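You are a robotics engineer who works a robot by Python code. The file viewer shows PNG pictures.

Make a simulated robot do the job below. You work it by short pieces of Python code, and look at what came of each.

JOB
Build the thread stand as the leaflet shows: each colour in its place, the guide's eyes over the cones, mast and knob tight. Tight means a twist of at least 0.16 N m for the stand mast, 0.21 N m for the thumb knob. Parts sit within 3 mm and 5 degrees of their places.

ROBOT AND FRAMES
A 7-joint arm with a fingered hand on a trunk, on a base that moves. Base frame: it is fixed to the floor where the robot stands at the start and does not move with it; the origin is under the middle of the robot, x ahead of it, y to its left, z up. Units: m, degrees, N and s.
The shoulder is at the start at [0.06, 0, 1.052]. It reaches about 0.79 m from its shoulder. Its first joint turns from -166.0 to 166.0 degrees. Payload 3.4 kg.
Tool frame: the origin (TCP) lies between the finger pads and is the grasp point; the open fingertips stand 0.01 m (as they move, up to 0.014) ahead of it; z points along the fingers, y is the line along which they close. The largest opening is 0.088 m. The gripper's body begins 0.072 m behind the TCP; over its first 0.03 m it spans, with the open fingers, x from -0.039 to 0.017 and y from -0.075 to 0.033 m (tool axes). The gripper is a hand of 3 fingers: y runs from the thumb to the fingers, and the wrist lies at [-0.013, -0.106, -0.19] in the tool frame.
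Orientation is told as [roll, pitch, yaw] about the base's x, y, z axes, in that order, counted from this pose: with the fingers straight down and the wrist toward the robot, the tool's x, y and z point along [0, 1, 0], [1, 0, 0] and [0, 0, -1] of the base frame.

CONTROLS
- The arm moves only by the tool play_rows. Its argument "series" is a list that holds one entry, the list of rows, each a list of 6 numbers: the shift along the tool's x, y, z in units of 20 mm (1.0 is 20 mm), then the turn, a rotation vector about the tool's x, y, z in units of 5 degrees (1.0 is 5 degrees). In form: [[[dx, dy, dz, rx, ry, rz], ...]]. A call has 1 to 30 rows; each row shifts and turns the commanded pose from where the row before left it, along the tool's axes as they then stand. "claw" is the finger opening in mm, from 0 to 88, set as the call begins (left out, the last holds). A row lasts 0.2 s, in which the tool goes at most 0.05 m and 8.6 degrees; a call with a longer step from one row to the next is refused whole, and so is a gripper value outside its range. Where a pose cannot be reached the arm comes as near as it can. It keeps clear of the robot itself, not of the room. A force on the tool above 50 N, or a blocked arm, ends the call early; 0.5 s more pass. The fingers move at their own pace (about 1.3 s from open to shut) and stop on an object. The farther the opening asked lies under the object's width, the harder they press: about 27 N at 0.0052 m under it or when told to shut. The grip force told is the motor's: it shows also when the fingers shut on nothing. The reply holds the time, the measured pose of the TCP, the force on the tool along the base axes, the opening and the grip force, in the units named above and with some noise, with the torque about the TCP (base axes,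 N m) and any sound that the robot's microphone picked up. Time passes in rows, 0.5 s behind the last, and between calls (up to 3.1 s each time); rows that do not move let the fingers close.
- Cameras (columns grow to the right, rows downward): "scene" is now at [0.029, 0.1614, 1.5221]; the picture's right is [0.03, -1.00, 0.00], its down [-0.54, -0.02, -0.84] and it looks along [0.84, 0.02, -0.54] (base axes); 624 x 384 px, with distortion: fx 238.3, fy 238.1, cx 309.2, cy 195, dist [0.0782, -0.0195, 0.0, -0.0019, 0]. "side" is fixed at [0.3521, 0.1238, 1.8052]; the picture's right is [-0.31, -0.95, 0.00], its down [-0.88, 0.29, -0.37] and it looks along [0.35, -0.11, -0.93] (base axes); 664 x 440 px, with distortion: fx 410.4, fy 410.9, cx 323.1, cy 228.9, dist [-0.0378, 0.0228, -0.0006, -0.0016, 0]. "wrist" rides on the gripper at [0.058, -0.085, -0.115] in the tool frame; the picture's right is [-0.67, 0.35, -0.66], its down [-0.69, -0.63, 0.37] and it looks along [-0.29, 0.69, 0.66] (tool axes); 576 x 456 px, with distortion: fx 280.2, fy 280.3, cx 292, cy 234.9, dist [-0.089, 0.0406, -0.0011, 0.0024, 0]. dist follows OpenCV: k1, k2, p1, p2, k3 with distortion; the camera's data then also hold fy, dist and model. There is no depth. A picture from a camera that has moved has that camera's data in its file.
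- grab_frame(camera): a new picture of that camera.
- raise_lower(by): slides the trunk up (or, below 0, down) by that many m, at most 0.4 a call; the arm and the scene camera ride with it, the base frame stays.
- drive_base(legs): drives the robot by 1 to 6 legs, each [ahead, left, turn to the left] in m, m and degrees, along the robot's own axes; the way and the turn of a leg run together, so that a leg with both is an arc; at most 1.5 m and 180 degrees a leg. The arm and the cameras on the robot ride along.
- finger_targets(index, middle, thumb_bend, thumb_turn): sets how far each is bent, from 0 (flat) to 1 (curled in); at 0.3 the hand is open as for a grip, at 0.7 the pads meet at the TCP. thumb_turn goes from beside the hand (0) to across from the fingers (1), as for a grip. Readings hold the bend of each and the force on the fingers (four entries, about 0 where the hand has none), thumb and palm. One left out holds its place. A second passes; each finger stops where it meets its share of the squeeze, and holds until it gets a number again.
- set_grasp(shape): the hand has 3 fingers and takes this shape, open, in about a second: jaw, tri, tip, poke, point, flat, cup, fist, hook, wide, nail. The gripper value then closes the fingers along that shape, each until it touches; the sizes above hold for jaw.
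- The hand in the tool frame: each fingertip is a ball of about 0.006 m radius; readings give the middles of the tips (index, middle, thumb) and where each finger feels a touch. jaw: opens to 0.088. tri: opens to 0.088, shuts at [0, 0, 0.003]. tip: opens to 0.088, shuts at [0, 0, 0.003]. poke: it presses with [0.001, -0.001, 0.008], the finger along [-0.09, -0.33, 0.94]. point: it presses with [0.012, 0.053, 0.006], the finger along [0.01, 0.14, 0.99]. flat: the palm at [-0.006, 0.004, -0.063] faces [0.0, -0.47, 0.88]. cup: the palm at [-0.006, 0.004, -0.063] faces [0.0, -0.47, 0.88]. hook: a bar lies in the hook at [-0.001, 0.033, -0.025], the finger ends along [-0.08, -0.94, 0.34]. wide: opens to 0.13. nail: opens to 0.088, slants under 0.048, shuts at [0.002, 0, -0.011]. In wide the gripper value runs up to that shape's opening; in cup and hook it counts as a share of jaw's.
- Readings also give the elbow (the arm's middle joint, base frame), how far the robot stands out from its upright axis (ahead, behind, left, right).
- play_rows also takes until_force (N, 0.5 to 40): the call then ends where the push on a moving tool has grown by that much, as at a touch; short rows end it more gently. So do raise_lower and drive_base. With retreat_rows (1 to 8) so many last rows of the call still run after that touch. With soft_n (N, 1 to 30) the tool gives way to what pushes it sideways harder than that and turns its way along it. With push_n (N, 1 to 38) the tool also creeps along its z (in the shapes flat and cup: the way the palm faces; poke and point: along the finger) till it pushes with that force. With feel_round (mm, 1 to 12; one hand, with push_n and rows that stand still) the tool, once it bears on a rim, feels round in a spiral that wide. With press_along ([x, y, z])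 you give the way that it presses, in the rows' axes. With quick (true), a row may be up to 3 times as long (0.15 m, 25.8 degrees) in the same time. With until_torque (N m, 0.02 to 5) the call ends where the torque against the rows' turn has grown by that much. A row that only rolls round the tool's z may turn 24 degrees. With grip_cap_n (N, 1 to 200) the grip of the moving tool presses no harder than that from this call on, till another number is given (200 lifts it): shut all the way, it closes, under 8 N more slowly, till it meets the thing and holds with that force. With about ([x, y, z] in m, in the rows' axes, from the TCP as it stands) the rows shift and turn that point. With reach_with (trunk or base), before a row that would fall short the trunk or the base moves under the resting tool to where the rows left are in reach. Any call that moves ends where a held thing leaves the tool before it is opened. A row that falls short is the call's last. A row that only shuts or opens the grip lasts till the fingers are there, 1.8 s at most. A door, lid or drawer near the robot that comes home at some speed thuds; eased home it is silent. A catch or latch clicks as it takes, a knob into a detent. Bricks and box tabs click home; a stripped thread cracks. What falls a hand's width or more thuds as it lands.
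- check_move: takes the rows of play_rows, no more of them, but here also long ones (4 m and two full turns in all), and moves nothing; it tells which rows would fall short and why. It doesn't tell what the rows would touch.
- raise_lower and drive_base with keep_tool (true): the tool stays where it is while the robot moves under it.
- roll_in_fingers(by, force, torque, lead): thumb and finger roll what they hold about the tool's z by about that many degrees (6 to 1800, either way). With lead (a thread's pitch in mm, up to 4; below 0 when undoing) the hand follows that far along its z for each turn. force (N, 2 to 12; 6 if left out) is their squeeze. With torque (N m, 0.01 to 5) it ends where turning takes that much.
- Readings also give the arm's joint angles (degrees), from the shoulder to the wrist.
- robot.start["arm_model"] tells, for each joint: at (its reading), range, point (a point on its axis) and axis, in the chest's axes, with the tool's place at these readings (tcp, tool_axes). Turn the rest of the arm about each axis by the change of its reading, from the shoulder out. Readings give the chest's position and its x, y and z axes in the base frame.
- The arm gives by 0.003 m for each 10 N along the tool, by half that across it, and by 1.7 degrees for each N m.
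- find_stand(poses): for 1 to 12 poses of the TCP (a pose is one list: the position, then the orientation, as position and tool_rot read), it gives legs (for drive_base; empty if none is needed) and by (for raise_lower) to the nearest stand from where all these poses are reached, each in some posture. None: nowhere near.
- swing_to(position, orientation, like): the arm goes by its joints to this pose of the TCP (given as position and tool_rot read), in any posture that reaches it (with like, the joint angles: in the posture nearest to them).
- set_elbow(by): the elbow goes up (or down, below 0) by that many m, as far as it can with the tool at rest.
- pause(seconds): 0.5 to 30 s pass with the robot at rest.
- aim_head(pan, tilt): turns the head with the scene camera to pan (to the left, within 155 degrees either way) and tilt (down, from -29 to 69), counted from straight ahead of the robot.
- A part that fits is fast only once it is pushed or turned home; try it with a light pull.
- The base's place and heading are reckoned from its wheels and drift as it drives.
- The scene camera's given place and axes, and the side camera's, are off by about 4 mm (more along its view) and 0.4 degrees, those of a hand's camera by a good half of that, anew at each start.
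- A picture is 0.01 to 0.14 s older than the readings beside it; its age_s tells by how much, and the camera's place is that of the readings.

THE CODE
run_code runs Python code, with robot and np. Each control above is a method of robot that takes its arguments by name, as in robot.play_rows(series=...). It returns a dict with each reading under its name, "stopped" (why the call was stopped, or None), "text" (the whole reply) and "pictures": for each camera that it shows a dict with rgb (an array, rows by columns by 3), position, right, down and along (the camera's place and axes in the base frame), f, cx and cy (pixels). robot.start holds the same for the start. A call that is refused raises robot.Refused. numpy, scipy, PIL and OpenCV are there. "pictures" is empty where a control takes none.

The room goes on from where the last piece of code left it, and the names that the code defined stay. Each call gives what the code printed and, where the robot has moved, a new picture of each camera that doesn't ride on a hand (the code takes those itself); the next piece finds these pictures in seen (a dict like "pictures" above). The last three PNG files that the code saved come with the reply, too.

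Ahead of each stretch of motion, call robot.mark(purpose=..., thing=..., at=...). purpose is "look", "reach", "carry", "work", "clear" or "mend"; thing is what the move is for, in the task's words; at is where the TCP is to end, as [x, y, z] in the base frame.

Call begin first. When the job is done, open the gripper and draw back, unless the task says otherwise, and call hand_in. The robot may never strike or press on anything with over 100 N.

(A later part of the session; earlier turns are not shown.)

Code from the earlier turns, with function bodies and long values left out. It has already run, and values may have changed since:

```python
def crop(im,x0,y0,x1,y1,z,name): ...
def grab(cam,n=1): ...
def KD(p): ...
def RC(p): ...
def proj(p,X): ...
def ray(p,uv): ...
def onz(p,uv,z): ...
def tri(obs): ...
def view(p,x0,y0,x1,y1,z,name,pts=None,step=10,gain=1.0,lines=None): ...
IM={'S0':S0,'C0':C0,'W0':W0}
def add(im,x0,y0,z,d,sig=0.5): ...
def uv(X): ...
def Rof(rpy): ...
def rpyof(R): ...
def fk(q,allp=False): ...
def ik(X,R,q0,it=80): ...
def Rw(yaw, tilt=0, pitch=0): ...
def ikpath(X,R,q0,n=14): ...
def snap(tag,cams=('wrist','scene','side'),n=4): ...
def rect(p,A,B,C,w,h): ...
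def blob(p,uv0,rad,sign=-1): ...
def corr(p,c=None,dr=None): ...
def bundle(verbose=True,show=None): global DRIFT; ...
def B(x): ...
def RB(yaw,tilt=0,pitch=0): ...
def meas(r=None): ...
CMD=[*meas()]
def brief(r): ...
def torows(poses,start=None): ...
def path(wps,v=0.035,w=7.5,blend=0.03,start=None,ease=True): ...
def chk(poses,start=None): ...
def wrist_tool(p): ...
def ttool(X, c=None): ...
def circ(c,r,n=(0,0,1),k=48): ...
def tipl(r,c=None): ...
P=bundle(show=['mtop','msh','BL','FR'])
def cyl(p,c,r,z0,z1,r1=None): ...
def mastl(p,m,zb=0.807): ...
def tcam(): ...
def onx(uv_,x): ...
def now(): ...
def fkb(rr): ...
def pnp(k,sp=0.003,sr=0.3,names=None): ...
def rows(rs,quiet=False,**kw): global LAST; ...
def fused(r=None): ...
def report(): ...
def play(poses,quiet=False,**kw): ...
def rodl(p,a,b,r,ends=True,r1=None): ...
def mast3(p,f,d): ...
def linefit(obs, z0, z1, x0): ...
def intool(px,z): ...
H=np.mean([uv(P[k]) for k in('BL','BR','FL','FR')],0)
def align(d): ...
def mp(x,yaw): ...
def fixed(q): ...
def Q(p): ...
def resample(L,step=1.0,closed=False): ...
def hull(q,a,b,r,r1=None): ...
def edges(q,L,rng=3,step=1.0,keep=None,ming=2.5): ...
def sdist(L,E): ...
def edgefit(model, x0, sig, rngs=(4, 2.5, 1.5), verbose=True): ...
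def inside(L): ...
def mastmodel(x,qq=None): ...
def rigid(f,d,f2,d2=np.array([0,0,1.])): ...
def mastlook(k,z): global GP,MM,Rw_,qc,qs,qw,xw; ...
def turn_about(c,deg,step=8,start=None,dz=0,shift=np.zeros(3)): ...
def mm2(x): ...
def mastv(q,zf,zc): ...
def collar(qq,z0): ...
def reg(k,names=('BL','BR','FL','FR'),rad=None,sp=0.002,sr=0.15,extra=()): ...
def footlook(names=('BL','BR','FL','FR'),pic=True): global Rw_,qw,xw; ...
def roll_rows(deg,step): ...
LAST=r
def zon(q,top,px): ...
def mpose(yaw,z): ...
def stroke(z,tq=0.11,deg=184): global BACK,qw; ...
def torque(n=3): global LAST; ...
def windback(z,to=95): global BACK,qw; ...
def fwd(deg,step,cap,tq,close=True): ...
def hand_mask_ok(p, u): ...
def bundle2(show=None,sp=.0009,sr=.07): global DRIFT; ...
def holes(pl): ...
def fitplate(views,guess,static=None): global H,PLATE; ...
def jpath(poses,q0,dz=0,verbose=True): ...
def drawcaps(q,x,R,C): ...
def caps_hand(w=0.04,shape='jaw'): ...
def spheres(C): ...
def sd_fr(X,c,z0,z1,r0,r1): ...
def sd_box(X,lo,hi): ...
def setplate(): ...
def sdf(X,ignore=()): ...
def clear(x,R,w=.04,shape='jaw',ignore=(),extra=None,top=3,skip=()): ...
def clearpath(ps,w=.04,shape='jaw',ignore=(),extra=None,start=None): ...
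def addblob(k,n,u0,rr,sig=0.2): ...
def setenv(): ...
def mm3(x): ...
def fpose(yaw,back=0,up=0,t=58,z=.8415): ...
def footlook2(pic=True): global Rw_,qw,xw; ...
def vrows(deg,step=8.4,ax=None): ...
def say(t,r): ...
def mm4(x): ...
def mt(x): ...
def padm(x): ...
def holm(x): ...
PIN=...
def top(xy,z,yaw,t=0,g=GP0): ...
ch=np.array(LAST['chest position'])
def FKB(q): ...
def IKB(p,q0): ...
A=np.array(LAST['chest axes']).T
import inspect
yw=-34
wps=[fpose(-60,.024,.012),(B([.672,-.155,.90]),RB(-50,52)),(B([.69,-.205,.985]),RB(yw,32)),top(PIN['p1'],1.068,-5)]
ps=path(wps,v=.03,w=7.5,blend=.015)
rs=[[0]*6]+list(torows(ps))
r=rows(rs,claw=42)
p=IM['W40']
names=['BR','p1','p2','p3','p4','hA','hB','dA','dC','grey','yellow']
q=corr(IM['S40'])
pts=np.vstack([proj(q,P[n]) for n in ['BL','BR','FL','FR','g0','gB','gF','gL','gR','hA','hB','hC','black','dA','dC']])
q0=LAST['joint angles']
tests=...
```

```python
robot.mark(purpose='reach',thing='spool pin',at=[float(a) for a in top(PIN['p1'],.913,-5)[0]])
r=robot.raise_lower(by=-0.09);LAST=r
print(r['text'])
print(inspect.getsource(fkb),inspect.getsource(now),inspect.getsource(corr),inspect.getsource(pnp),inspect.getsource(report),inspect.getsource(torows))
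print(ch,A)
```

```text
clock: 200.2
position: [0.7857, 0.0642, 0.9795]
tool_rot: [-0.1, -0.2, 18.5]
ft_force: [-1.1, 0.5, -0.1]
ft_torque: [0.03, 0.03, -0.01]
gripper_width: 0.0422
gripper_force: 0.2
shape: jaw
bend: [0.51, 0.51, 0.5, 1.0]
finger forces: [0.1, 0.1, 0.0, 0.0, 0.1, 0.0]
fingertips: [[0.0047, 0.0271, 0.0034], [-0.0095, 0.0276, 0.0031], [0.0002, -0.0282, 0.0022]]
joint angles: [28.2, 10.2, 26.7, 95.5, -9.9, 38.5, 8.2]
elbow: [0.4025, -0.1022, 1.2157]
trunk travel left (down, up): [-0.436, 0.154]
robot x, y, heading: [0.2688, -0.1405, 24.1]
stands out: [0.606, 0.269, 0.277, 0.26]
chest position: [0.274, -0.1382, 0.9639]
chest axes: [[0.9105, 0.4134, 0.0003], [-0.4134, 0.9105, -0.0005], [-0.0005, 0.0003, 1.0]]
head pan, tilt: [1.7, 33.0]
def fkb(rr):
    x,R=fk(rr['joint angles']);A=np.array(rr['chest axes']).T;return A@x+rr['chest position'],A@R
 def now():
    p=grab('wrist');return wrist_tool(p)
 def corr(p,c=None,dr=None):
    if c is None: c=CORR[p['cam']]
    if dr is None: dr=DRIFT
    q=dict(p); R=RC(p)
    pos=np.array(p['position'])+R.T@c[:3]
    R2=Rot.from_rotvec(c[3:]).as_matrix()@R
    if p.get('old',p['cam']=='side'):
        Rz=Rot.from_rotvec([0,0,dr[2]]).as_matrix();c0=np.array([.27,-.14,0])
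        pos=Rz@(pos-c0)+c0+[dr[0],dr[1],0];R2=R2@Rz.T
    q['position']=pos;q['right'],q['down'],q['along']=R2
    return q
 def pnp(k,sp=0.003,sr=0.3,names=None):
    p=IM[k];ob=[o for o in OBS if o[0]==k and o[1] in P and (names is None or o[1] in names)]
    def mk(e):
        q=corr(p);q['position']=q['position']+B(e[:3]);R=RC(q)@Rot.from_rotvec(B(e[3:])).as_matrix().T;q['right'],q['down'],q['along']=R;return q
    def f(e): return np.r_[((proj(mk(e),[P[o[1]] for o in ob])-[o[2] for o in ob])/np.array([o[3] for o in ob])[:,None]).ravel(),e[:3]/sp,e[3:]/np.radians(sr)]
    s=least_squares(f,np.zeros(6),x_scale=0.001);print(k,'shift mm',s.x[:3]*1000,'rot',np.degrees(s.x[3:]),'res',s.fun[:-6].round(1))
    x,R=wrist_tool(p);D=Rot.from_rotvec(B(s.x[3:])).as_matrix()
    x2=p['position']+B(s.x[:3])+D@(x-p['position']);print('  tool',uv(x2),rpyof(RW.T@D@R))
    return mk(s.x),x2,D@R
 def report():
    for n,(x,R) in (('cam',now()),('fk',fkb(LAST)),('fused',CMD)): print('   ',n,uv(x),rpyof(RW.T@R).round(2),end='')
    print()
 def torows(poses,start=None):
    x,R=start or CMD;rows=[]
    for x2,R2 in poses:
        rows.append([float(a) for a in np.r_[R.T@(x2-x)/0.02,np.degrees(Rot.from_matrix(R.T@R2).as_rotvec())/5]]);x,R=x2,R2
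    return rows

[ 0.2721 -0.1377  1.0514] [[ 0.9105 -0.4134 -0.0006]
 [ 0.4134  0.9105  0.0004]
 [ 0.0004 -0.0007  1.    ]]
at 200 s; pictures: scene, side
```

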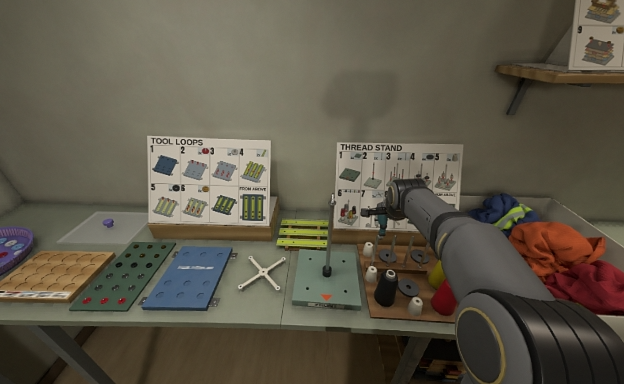

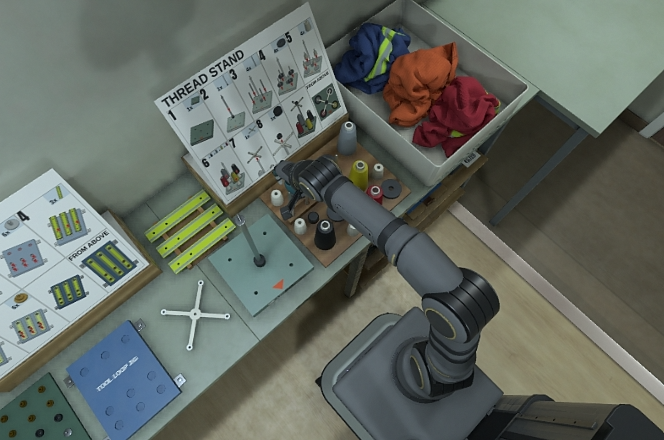

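```python
ch=np.array([.2731,-.1380,.9637]);CMD[:]=fused();report()
snap(41)
p=IM['W41'];q=corr(p)
names=['BR','p1','p2','p3','p4','hA','hB','dA','dC','grey','yellow']
pts=np.vstack([proj(q,P[n]) for n in names])
L=[]
for n in ('p1','p2','p3','p4'): L+=rodl(p,B([*PIN[n],.826]),B([*PIN[n],.95]),.004)
view(p,0,180,400,456,3,'w.png',pts=pts,step=20,gain=1.2,lines=L)
view(p,130,260,290,380,8,'w2.png',step=10,gain=1.3)
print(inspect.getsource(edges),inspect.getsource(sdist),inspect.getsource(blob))
```

```text
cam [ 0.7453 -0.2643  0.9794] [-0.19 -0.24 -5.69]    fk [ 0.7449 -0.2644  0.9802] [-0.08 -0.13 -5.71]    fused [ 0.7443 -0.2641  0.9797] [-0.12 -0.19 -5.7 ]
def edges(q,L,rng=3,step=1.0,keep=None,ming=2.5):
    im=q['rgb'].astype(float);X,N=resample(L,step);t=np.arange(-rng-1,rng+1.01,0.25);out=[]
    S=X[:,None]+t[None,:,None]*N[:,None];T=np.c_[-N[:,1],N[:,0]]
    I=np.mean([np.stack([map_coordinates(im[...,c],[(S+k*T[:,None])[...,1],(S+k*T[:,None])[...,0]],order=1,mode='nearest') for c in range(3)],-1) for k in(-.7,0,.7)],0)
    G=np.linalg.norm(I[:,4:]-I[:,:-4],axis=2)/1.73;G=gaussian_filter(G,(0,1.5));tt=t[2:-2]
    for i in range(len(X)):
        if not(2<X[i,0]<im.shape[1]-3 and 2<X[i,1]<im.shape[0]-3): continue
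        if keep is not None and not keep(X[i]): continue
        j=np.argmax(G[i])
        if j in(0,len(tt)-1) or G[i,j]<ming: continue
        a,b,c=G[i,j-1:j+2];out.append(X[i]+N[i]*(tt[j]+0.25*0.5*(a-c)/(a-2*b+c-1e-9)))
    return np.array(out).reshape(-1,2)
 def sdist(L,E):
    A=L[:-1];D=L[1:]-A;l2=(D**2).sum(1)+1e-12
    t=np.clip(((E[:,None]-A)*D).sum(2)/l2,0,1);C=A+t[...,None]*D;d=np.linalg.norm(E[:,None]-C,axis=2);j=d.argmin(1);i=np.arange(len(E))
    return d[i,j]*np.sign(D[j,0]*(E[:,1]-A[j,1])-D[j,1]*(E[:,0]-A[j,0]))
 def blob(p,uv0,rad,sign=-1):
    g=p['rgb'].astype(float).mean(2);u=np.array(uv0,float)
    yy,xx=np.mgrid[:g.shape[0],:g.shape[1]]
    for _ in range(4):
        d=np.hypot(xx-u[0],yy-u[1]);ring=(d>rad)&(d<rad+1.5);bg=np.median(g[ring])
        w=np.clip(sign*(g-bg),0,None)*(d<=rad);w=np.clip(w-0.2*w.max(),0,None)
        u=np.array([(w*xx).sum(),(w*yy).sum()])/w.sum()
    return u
at 200 s; pictures: w.png, w2.png
```

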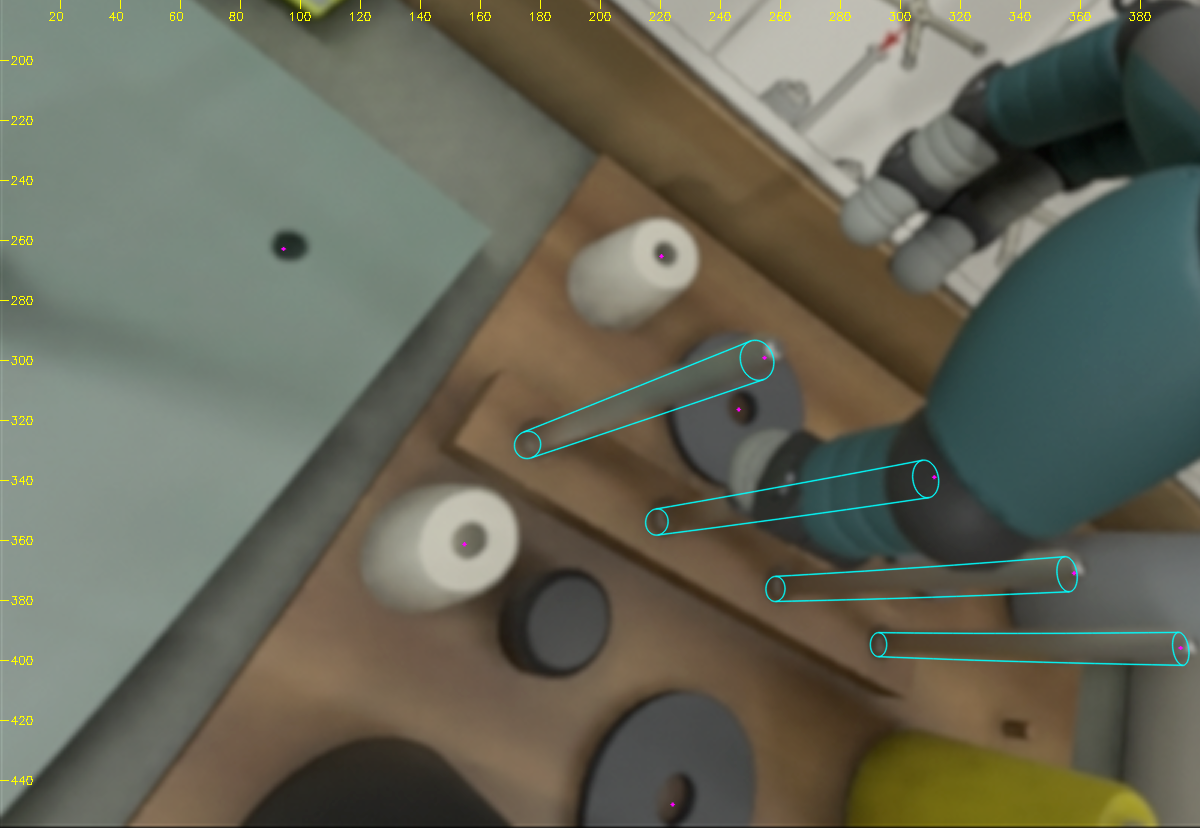

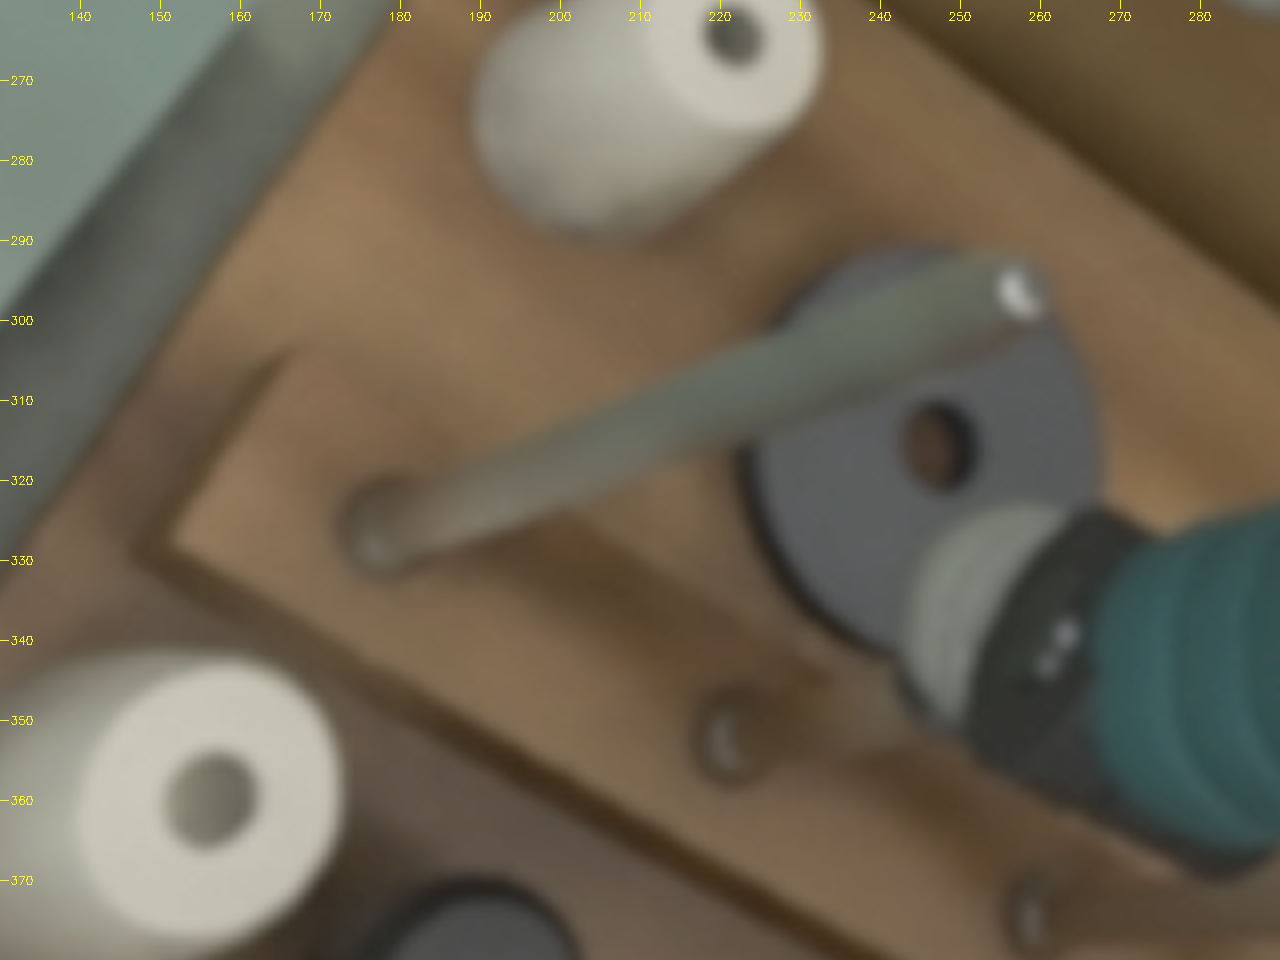

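```python
ZP=.903
ps=path([top(PIN['p1'],.955,-4),top(PIN['p1'],ZP,-3)],v=.028)
clearpath(ps,w=.026,ignore=('p1',))
r=play(ps,claw=26,grip_cap_n=8)
snap(42)
p=IM['W42'];q=corr(p)
L=rodl(p,B([*PIN['p1'],.826]),B([*PIN['p1'],.95]),.004)+tipl(LAST)
view(p,180,200,400,380,5,'w.png',step=20,gain=1.3,lines=L)
```

```text
clearance [(26.0, 'p2', 'palm', 3), (46.7, 'hB', 'tip', 3), (47.8, 'black', 'thumb', 3), (57.5, 'hA', 'tip', 3), (58.4, 'collar', 'cam', 0)]
t 201.6 uv [ 0.7477 -0.2631  0.9012] rot [ 0.2 -0.1 -3.1] F [-0.1  0.  -0.3] T [ 0.014 -0.017 -0.01 ] w 0.0253 gf 0.1 ff [0.1, 0.1, 0.0, 0.0, 0.0, 0.0] q [26.9, 16.0, 25.0, 103.2, -12.7, 25.4, 8.1] stopped: None
   | joints allow a turn about the tool's z of: [120.0, -110.0]
    cam [ 0.7484 -0.2626  0.9012] [ 0.21 -0.1  -3.01]    fk [ 0.7496 -0.2631  0.9028] [ 0.32 -0.16 -3.11]    fused [ 0.7486 -0.2629  0.9017] [ 0.24 -0.12 -3.08]
    aim [ 0.7466 -0.2633  0.903 ]
at 202 s; pictures: scene, side, w.png
```

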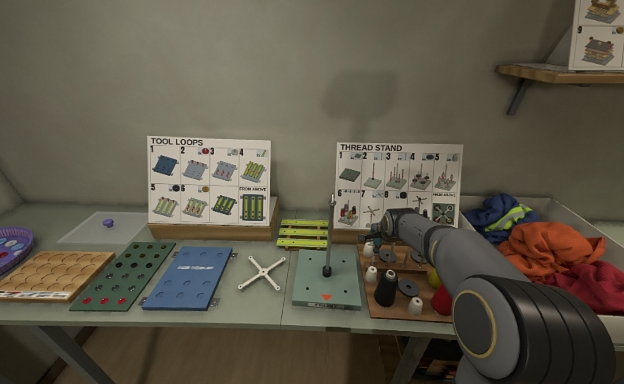

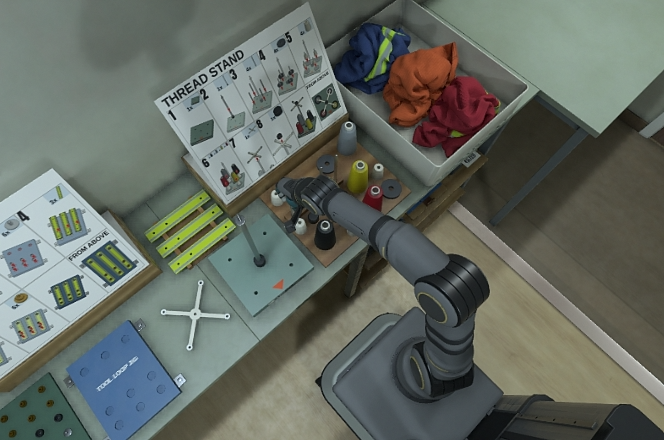

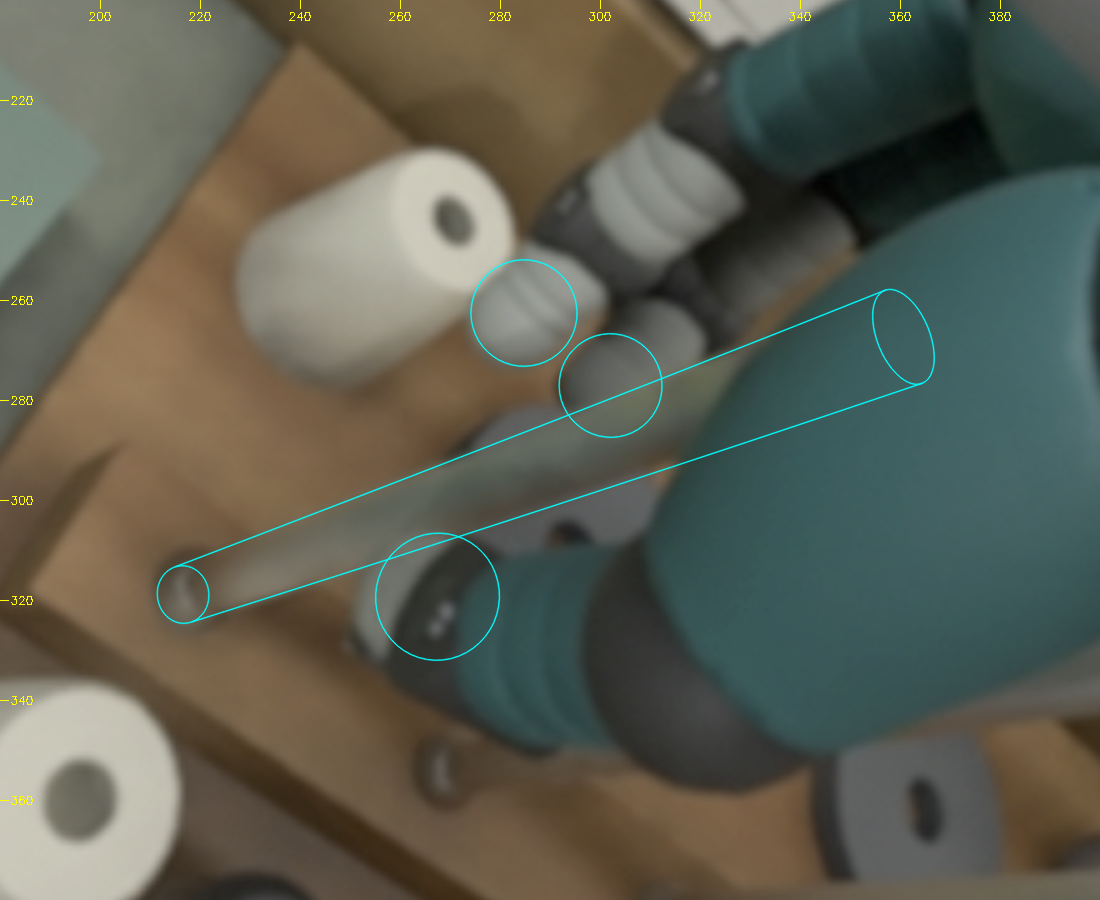

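```python
x,R=CMD
r=rows([[0,-.07,0,0,0,0]]+[[0]*6]*6,claw=0,grip_cap_n=8)
print(r['fingertips'],r['touch'])
snap(43,('wrist',))
p=IM['W43'];q=corr(p)
L=rodl(p,B([*PIN['p1'],.826]),B([*PIN['p1'],.95]),.004)+tipl(LAST)
view(p,180,200,400,380,5,'w.png',step=20,gain=1.3,lines=L)
```

```text
t 203.6 uv [ 0.7464 -0.2622  0.8995] rot [ 0.2 -0.1 -3.1] F [ 0.2 -0.1 -0.5] T [ 0.005 -0.013 -0.03 ] w 0.0005 gf 7.8 ff [0.0, 3.1, 0.0, 0.0, 0.0, 0.0] q [27.0, 15.6, 25.0, 103.9, -12.5, 25.2, 8.0] stopped: None
   | mean force: [0.05, -0.03, 0.11]
   | touch: [-, [-0.0077, 0.0046, 0.0037], -]
   | joints allow a turn about the tool's z of: [120.0, -110.0]
    cam [ 0.7458 -0.2631  0.9007] [ 0.2  -0.14 -3.08]    fk [ 0.7469 -0.263   0.9015] [ 0.29 -0.01 -3.13]    fused [ 0.7464 -0.2628  0.9006] [ 0.23 -0.08 -3.11]
[[0.004, -0.0014, 0.0021], [-0.0099, 0.007, 0.003], [0.0001, -0.0059, 0.0022]] [None, [-0.0077, 0.0046, 0.0037], None]
at 204 s; pictures: scene, side, w.png
```

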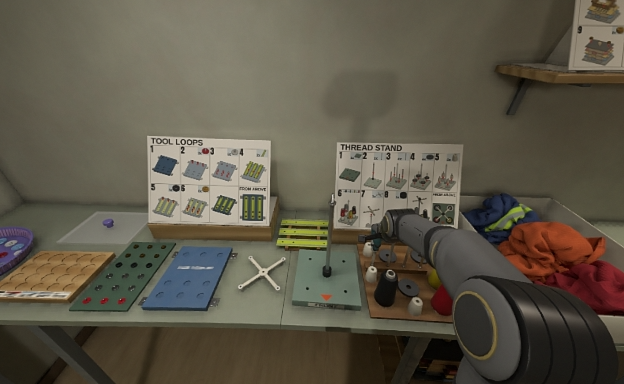

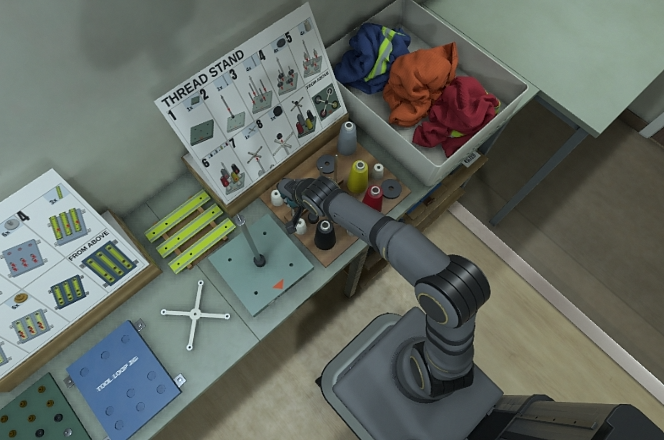

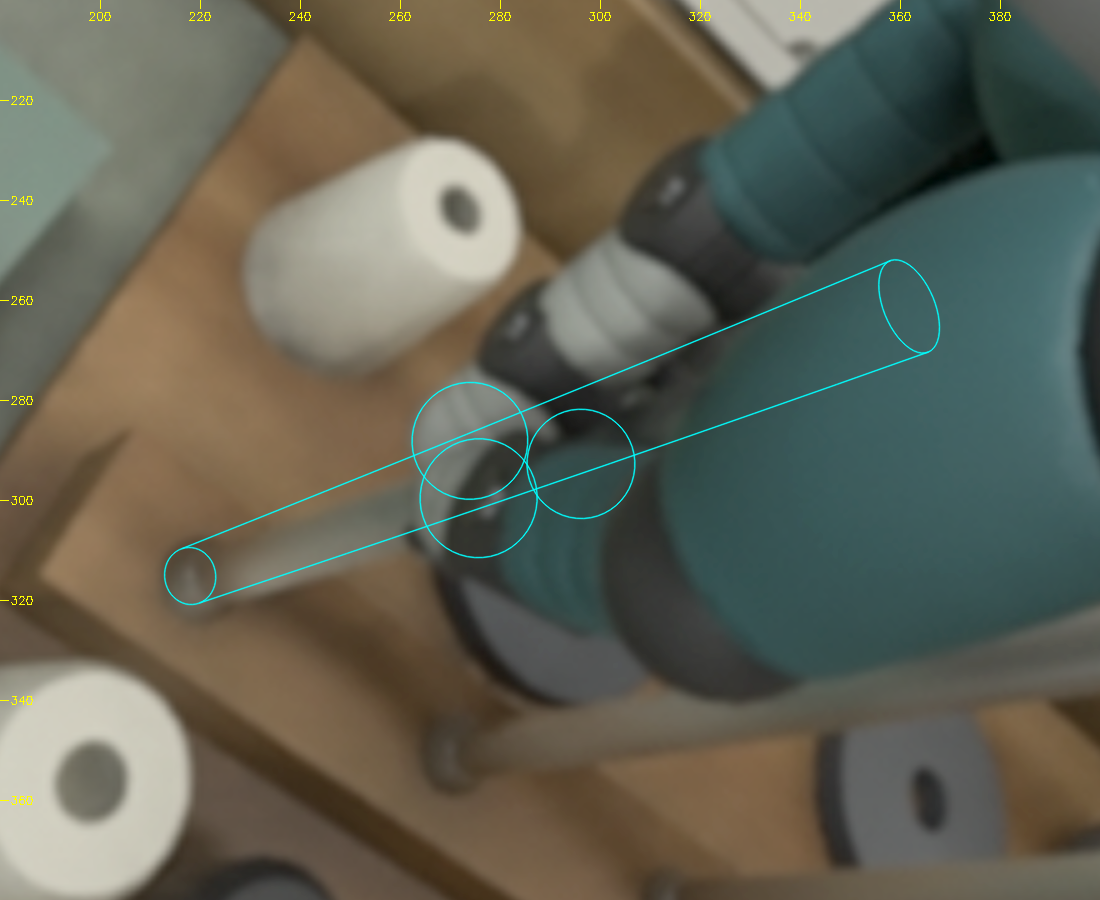

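```python
snap(43)
p=IM['W43'];q=corr(p)
view(p,200,250,340,360,8,'w.png',step=10,gain=1.6)
q=corr(IM['C43']);c=proj(q,CMD[0])[0]
view(IM['C43'],c[0]-35,c[1]-35,c[0]+35,c[1]+40,12,'c.png',step=10,gain=1.6,pts=proj(q,[B([*PIN['p1'],z]) for z in(.826,.954)]))
q=corr(IM['S43']);c=proj(q,CMD[0])[0]
view(IM['S43'],c[0]-35,c[1]-35,c[0]+35,c[1]+40,12,'s.png',step=10,gain=1.6,pts=proj(q,[B([*PIN['p1'],z]) for z in(.826,.954)]))
print(LAST['text'])
```

```text
clock: 203.6
position: [0.7883, 0.067, 0.8995]
tool_rot: [0.2, -0.1, 21.1]
ft_force: [0.2, 0.0, -0.5]
mean force: [0.05, -0.03, 0.11]
ft_torque: [0.01, -0.01, -0.03]
gripper_width: 0.0005
gripper_force: 7.8
shape: jaw
bend: [0.71, 0.69, 0.69, 1.0]
finger forces: [0.0, 3.1, 0.0, 0.0, 0.0, 0.0]
fingertips: [[0.004, -0.0014, 0.0021], [-0.0099, 0.007, 0.003], [0.0001, -0.0059, 0.0022]]
touch: [-, [-0.0077, 0.0046, 0.0037], -]
joint angles: [27.0, 15.6, 25.0, 103.9, -12.5, 25.2, 8.0]
elbow: [0.4289, -0.105, 1.2069]
joints allow a turn about the tool's z of: [120.0, -110.0]
trunk travel left (down, up): [-0.436, 0.154]
robot x, y, heading: [0.2688, -0.1405, 24.1]
stands out: [0.594, 0.269, 0.277, 0.26]
chest position: [0.2741, -0.1382, 0.964]
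chest axes: [[0.9105, 0.4134, 0.0002], [-0.4134, 0.9105, -0.0004], [-0.0004, 0.0003, 1.0]]
head pan, tilt: [1.7, 33.0]
at 204 s; pictures: w.png, c.png, s.png
```

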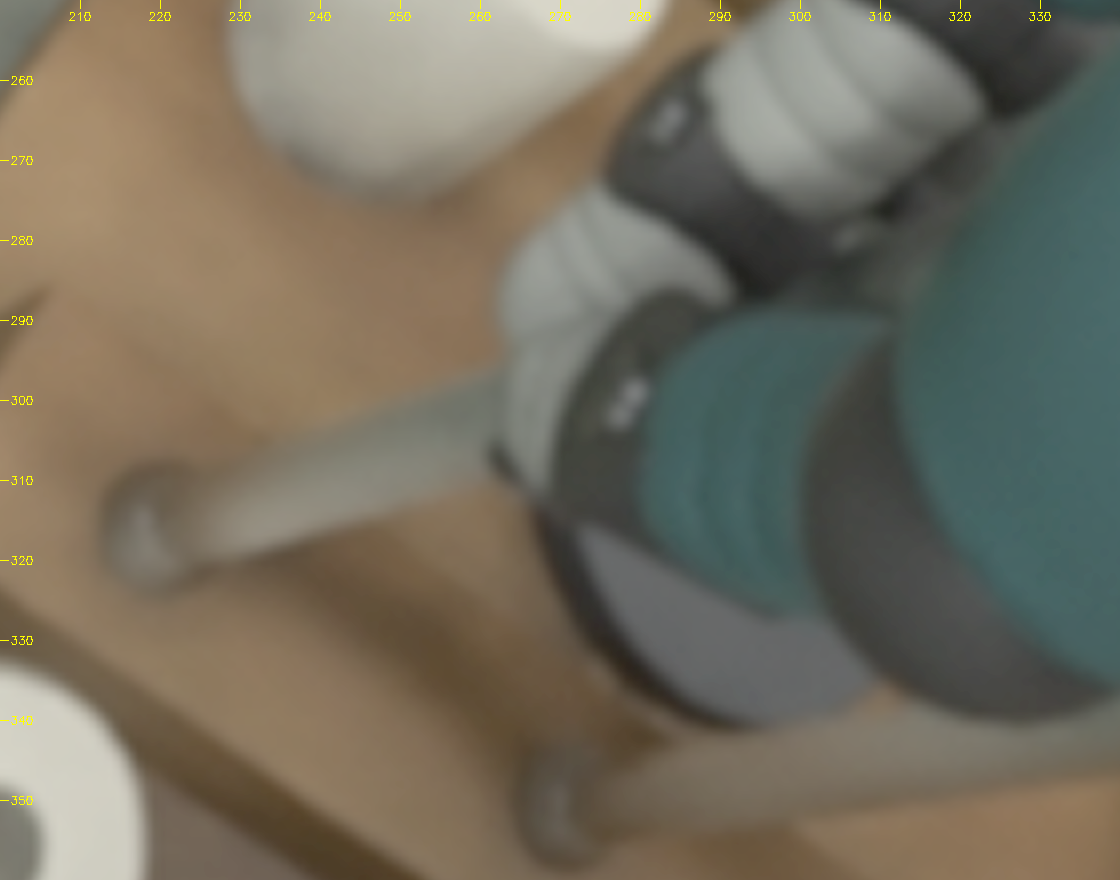

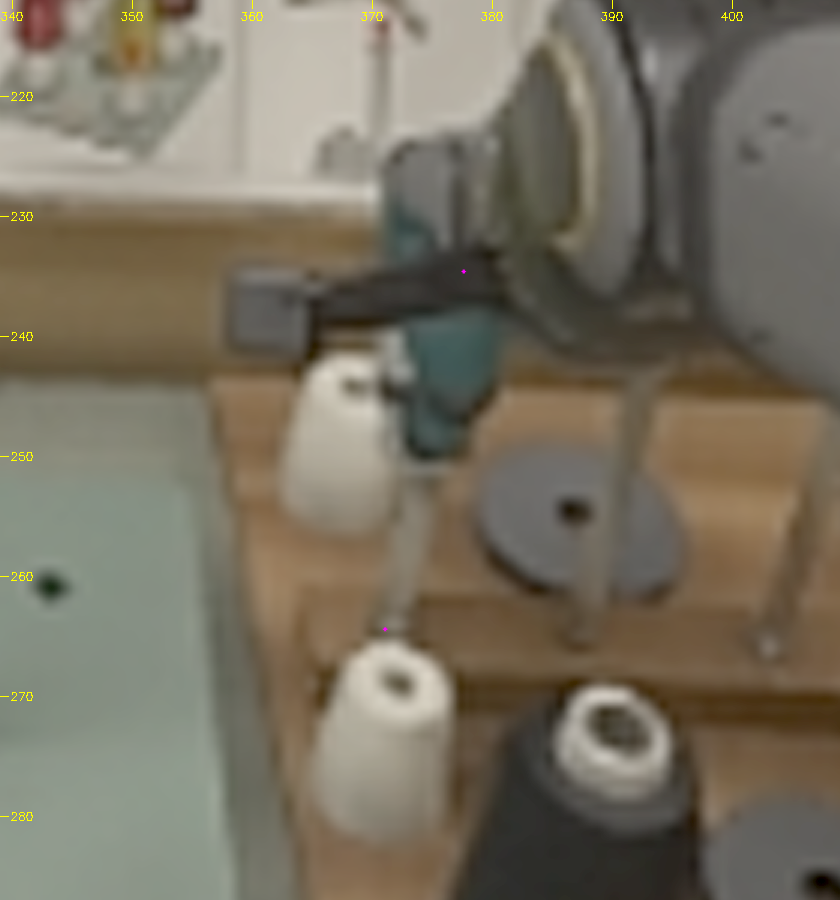

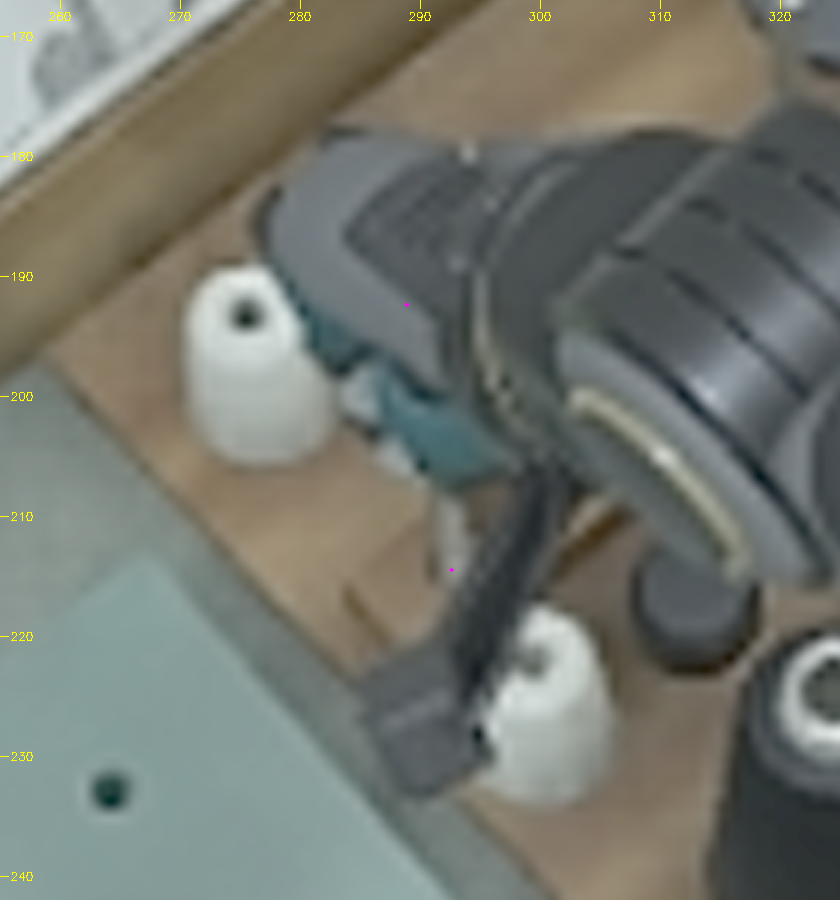

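```python
r=robot.pause(seconds=0.6);LAST=r
print(r['text'])
snap(44,('wrist',))
p=IM['W44'];q=corr(p)
L=rodl(p,B([*PIN['p1'],.826]),B([*PIN['p1'],.95]),.004)+tipl(LAST)
view(p,200,250,340,360,8,'w.png',step=10,gain=1.6,lines=L)
```

```text
clock: 204.2
position: [0.7883, 0.067, 0.8996]
tool_rot: [0.2, -0.1, 21.1]
ft_force: [0.3, 0.7, 0.8]
mean force: [0.21, 0.15, -0.37]
ft_torque: [0.0, 0.0, -0.01]
gripper_width: 0.0004
gripper_force: 8.1
shape: jaw
bend: [0.71, 0.69, 0.69, 1.0]
finger forces: [0.0, 3.2, 0.1, 0.0, 0.0, 0.1]
fingertips: [[0.004, -0.0014, 0.0021], [-0.0099, 0.007, 0.003], [0.0001, -0.0059, 0.0022]]
touch: [-, [-0.0072, 0.0051, 0.0027], -]
joint angles: [27.0, 15.6, 25.0, 103.9, -12.5, 25.2, 8.0]
elbow: [0.4289, -0.105, 1.2069]
trunk travel left (down, up): [-0.436, 0.154]
robot x, y, heading: [0.2688, -0.1405, 24.1]
stands out: [0.594, 0.269, 0.277, 0.26]
chest position: [0.2741, -0.1382, 0.964]
chest axes: [[0.9105, 0.4134, 0.0002], [-0.4134, 0.9105, -0.0004], [-0.0004, 0.0003, 1.0]]
head pan, tilt: [1.7, 33.0]
at 204 s; pictures: scene, side, w.png
```

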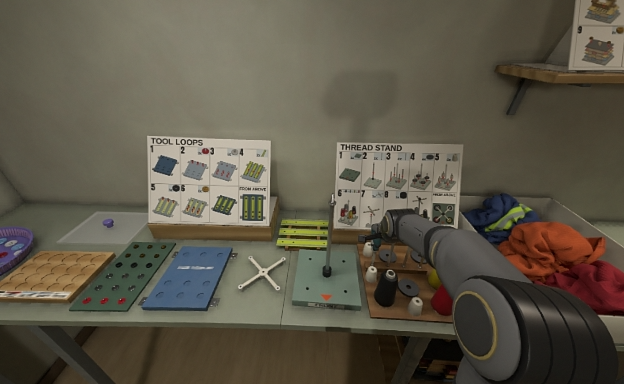

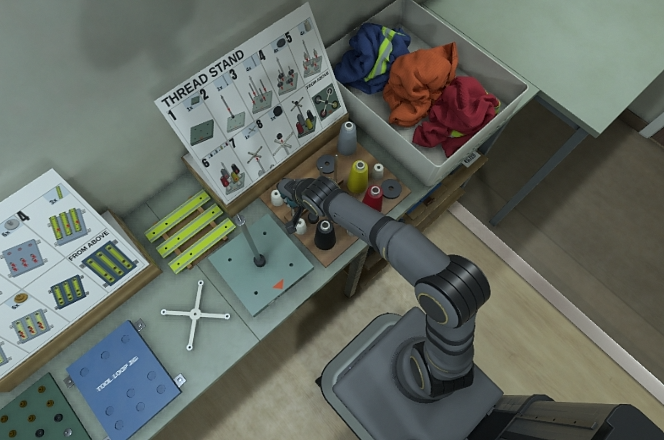

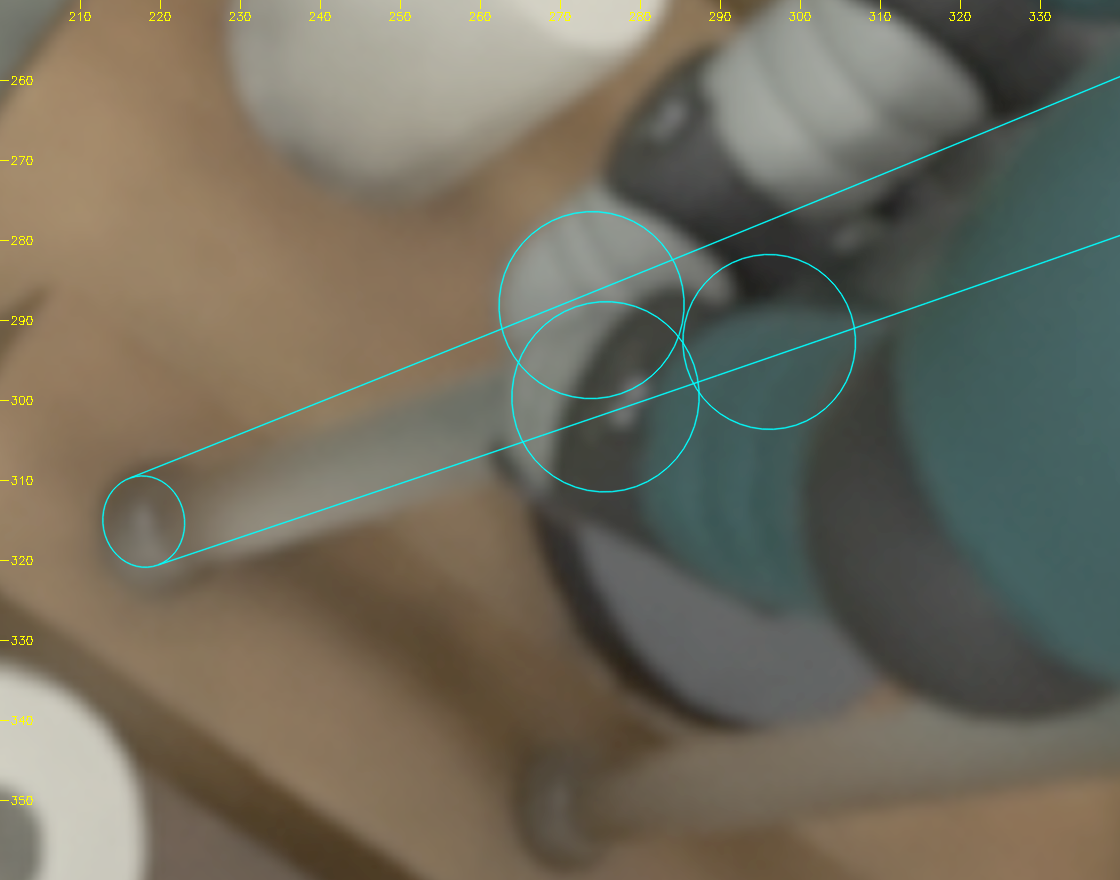

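```python
robot.mark(purpose='mend',thing='spool pin',at=[float(a) for a in CMD[0]])
r=robot.set_grasp(shape='tri');LAST=r
print(r['fingertips'],r['bend'],r['gripper_width'])
r=rows([[0]*6],claw=16)
print(r['fingertips'],r['bend'],r['gripper_width'],r['touch'])
snap(45)
p=IM['W45'];q=corr(p)
L=rodl(p,B([*PIN['p1'],.826]),B([*PIN['p1'],.95]),.004)+tipl(LAST)
view(p,200,230,360,360,7,'w.png',step=10,gain=1.6,lines=L)
```

```text
[[0.0077, 0.0433, 0.004], [-0.0077, 0.0465, 0.004], [0.0, -0.0465, 0.0024]] [0.34, 0.33, 0.36, 0.99] 0.0808
t 207.4 uv [ 0.7465 -0.2621  0.8997] rot [ 0.2 -0.1 -3.1] F [-0.7 -0.  -0.8] T [-0.019  0.031 -0.01 ] w 0.017 gf 0.1 ff [0.0, 0.1, 0.0, 0.0, 0.0, 0.0] q [27.1, 15.6, 25.1, 103.9, -12.5, 25.2, 7.9] stopped: None
   | mean force: [0.01, 0.07, -0.03]
   | joints allow a turn about the tool's z of: [120.0, -110.0]
    cam [ 0.7458 -0.2631  0.9008] [ 0.2  -0.14 -3.08]    fk [ 0.7469 -0.2631  0.9016] [ 0.26 -0.02 -3.05]    fused [ 0.7464 -0.2628  0.9007] [ 0.22 -0.09 -3.08]
Traceback (most recent call last):
  File "code95", line 6, in <module>
    print(r['fingertips'],r['bend'],r['gripper_width'],r['touch'])
                                                       ~^^^^^^^^^
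KeyError: 'touch'
at 207 s; pictures: scene, side
```

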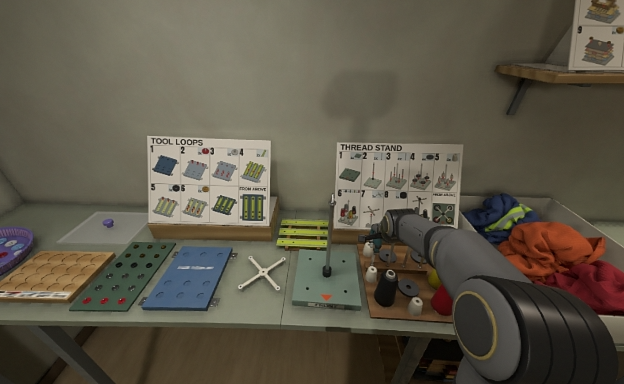

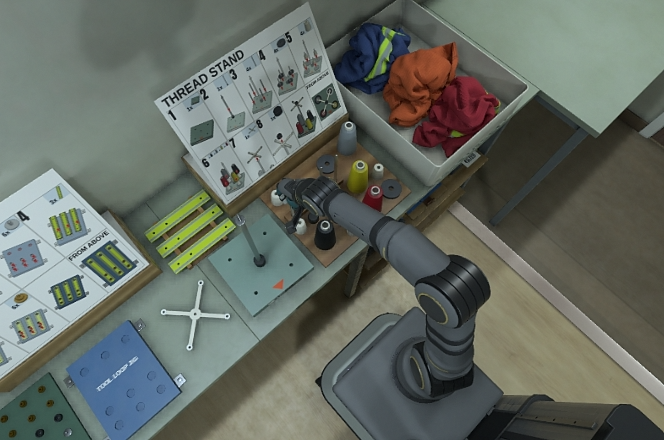

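```python
r=LAST
print(r['fingertips'],r['bend'],r['gripper_width'])
snap(45)
p=IM['W45'];q=corr(p)
L=rodl(p,B([*PIN['p1'],.826]),B([*PIN['p1'],.95]),.004)+tipl(LAST)
view(p,200,230,360,360,7,'w.png',step=10,gain=1.6,lines=L)
view(p,200,230,360,360,7,'w2.png',step=10,gain=1.6)
```

```text
[[0.007, 0.0127, 0.0028], [-0.0063, 0.0131, 0.0033], [0.0001, -0.0139, 0.0024]] [0.64, 0.64, 0.61, 1.0] 0.017
at 207 s; pictures: w.png, w2.png
```

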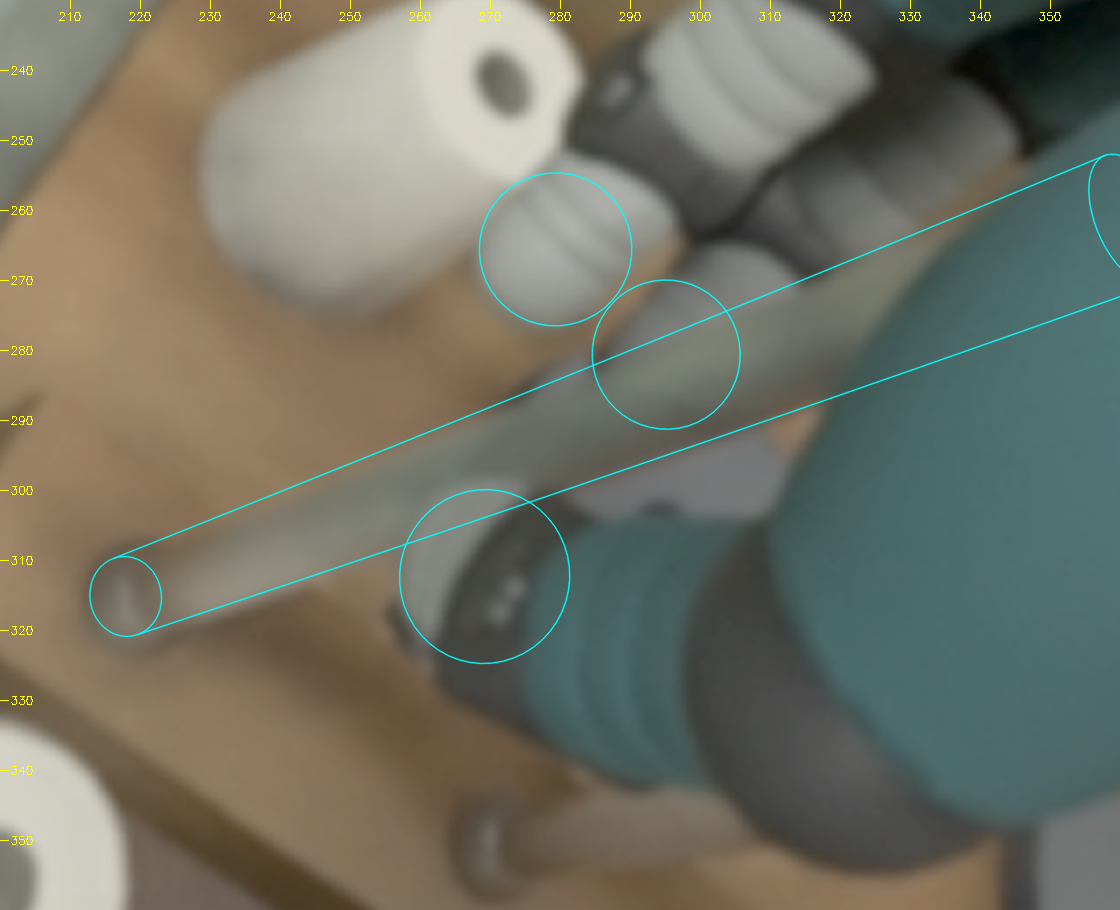

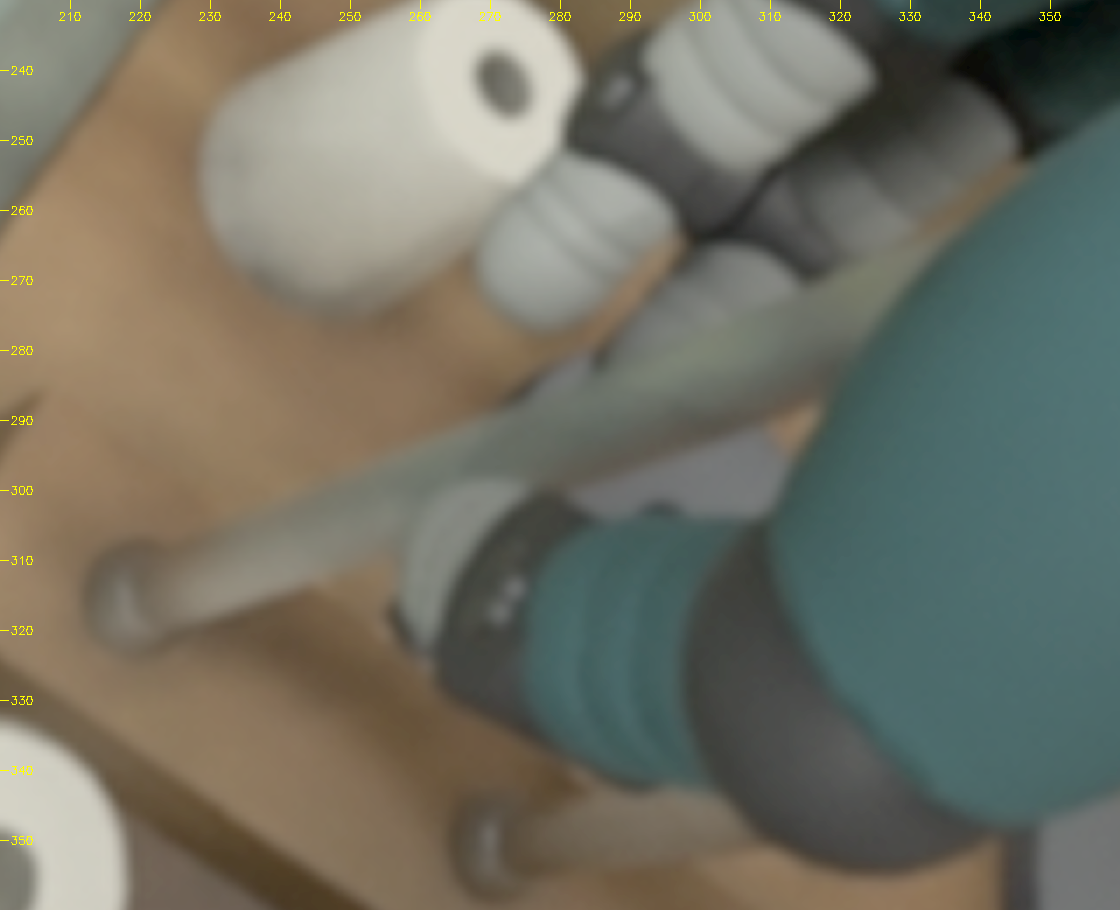

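```python
r=rows([[-.115,-.03,0,0,0,0],[0]*6],claw=17,quiet=True)
snap(46,('wrist',))
p=IM['W46'];q=corr(p)
L=rodl(p,B([*PIN['p1'],.826]),B([*PIN['p1'],.95]),.004)+tipl(LAST)
view(p,200,230,360,360,7,'w.png',step=10,gain=1.6,lines=L)
report()
r=rows([[0]*6]*5,claw=0,grip_cap_n=8)
print(r['fingertips'],r.get('touch'))
snap(47,('wrist',))
p=IM['W47'];q=corr(p)
L=rodl(p,B([*PIN['p1'],.826]),B([*PIN['p1'],.95]),.004)+tipl(LAST)
view(p,200,230,360,360,7,'w2.png',step=10,gain=1.6,lines=L)
```

```text
cam [ 0.7463 -0.2646  0.9001] [ 0.34 -0.1  -3.01]    fk [ 0.7469 -0.2657  0.9018] [ 0.34 -0.1  -3.09]    fused [ 0.746  -0.2653  0.9008] [ 0.29 -0.1  -3.07]
t 210.2 uv [ 0.745  -0.2659  0.9003] rot [ 0.2 -0.1 -3.1] F [ 0.2 -0.2  0.2] T [ 0.036 -0.016 -0.02 ] w 0.0009 gf 6.2 ff [4.0, 6.0, 0.1, 0.0, 3.3, 0.0] q [27.6, 15.6, 25.2, 103.9, -12.0, 25.1, 7.1] stopped: None
   | mean force: [0.35, -0.11, 0.05]
   | touch: [[0.0041, 0.0023, 0.0037], [-0.0039, 0.0035, 0.0065], [0.0001, -0.0019, 0.0024]]
   | joints allow a turn about the tool's z of: [120.0, -110.0]
    cam [ 0.7463 -0.2649  0.9   ] [ 0.3  -0.1  -3.01]    fk [ 0.7469 -0.2659  0.9018] [ 0.25 -0.1  -3.04]    fused [ 0.746  -0.2656  0.9007] [ 0.25 -0.1  -3.06]
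[[0.0065, 0.0017, 0.0031], [-0.0066, 0.005, 0.003], [0.0006, -0.0072, 0.002]] [[0.0041, 0.0023, 0.0037], [-0.0039, 0.0035, 0.0065], [0.0001, -0.0019, 0.0024]]
at 210 s; pictures: scene, side, w.png, w2.png
```

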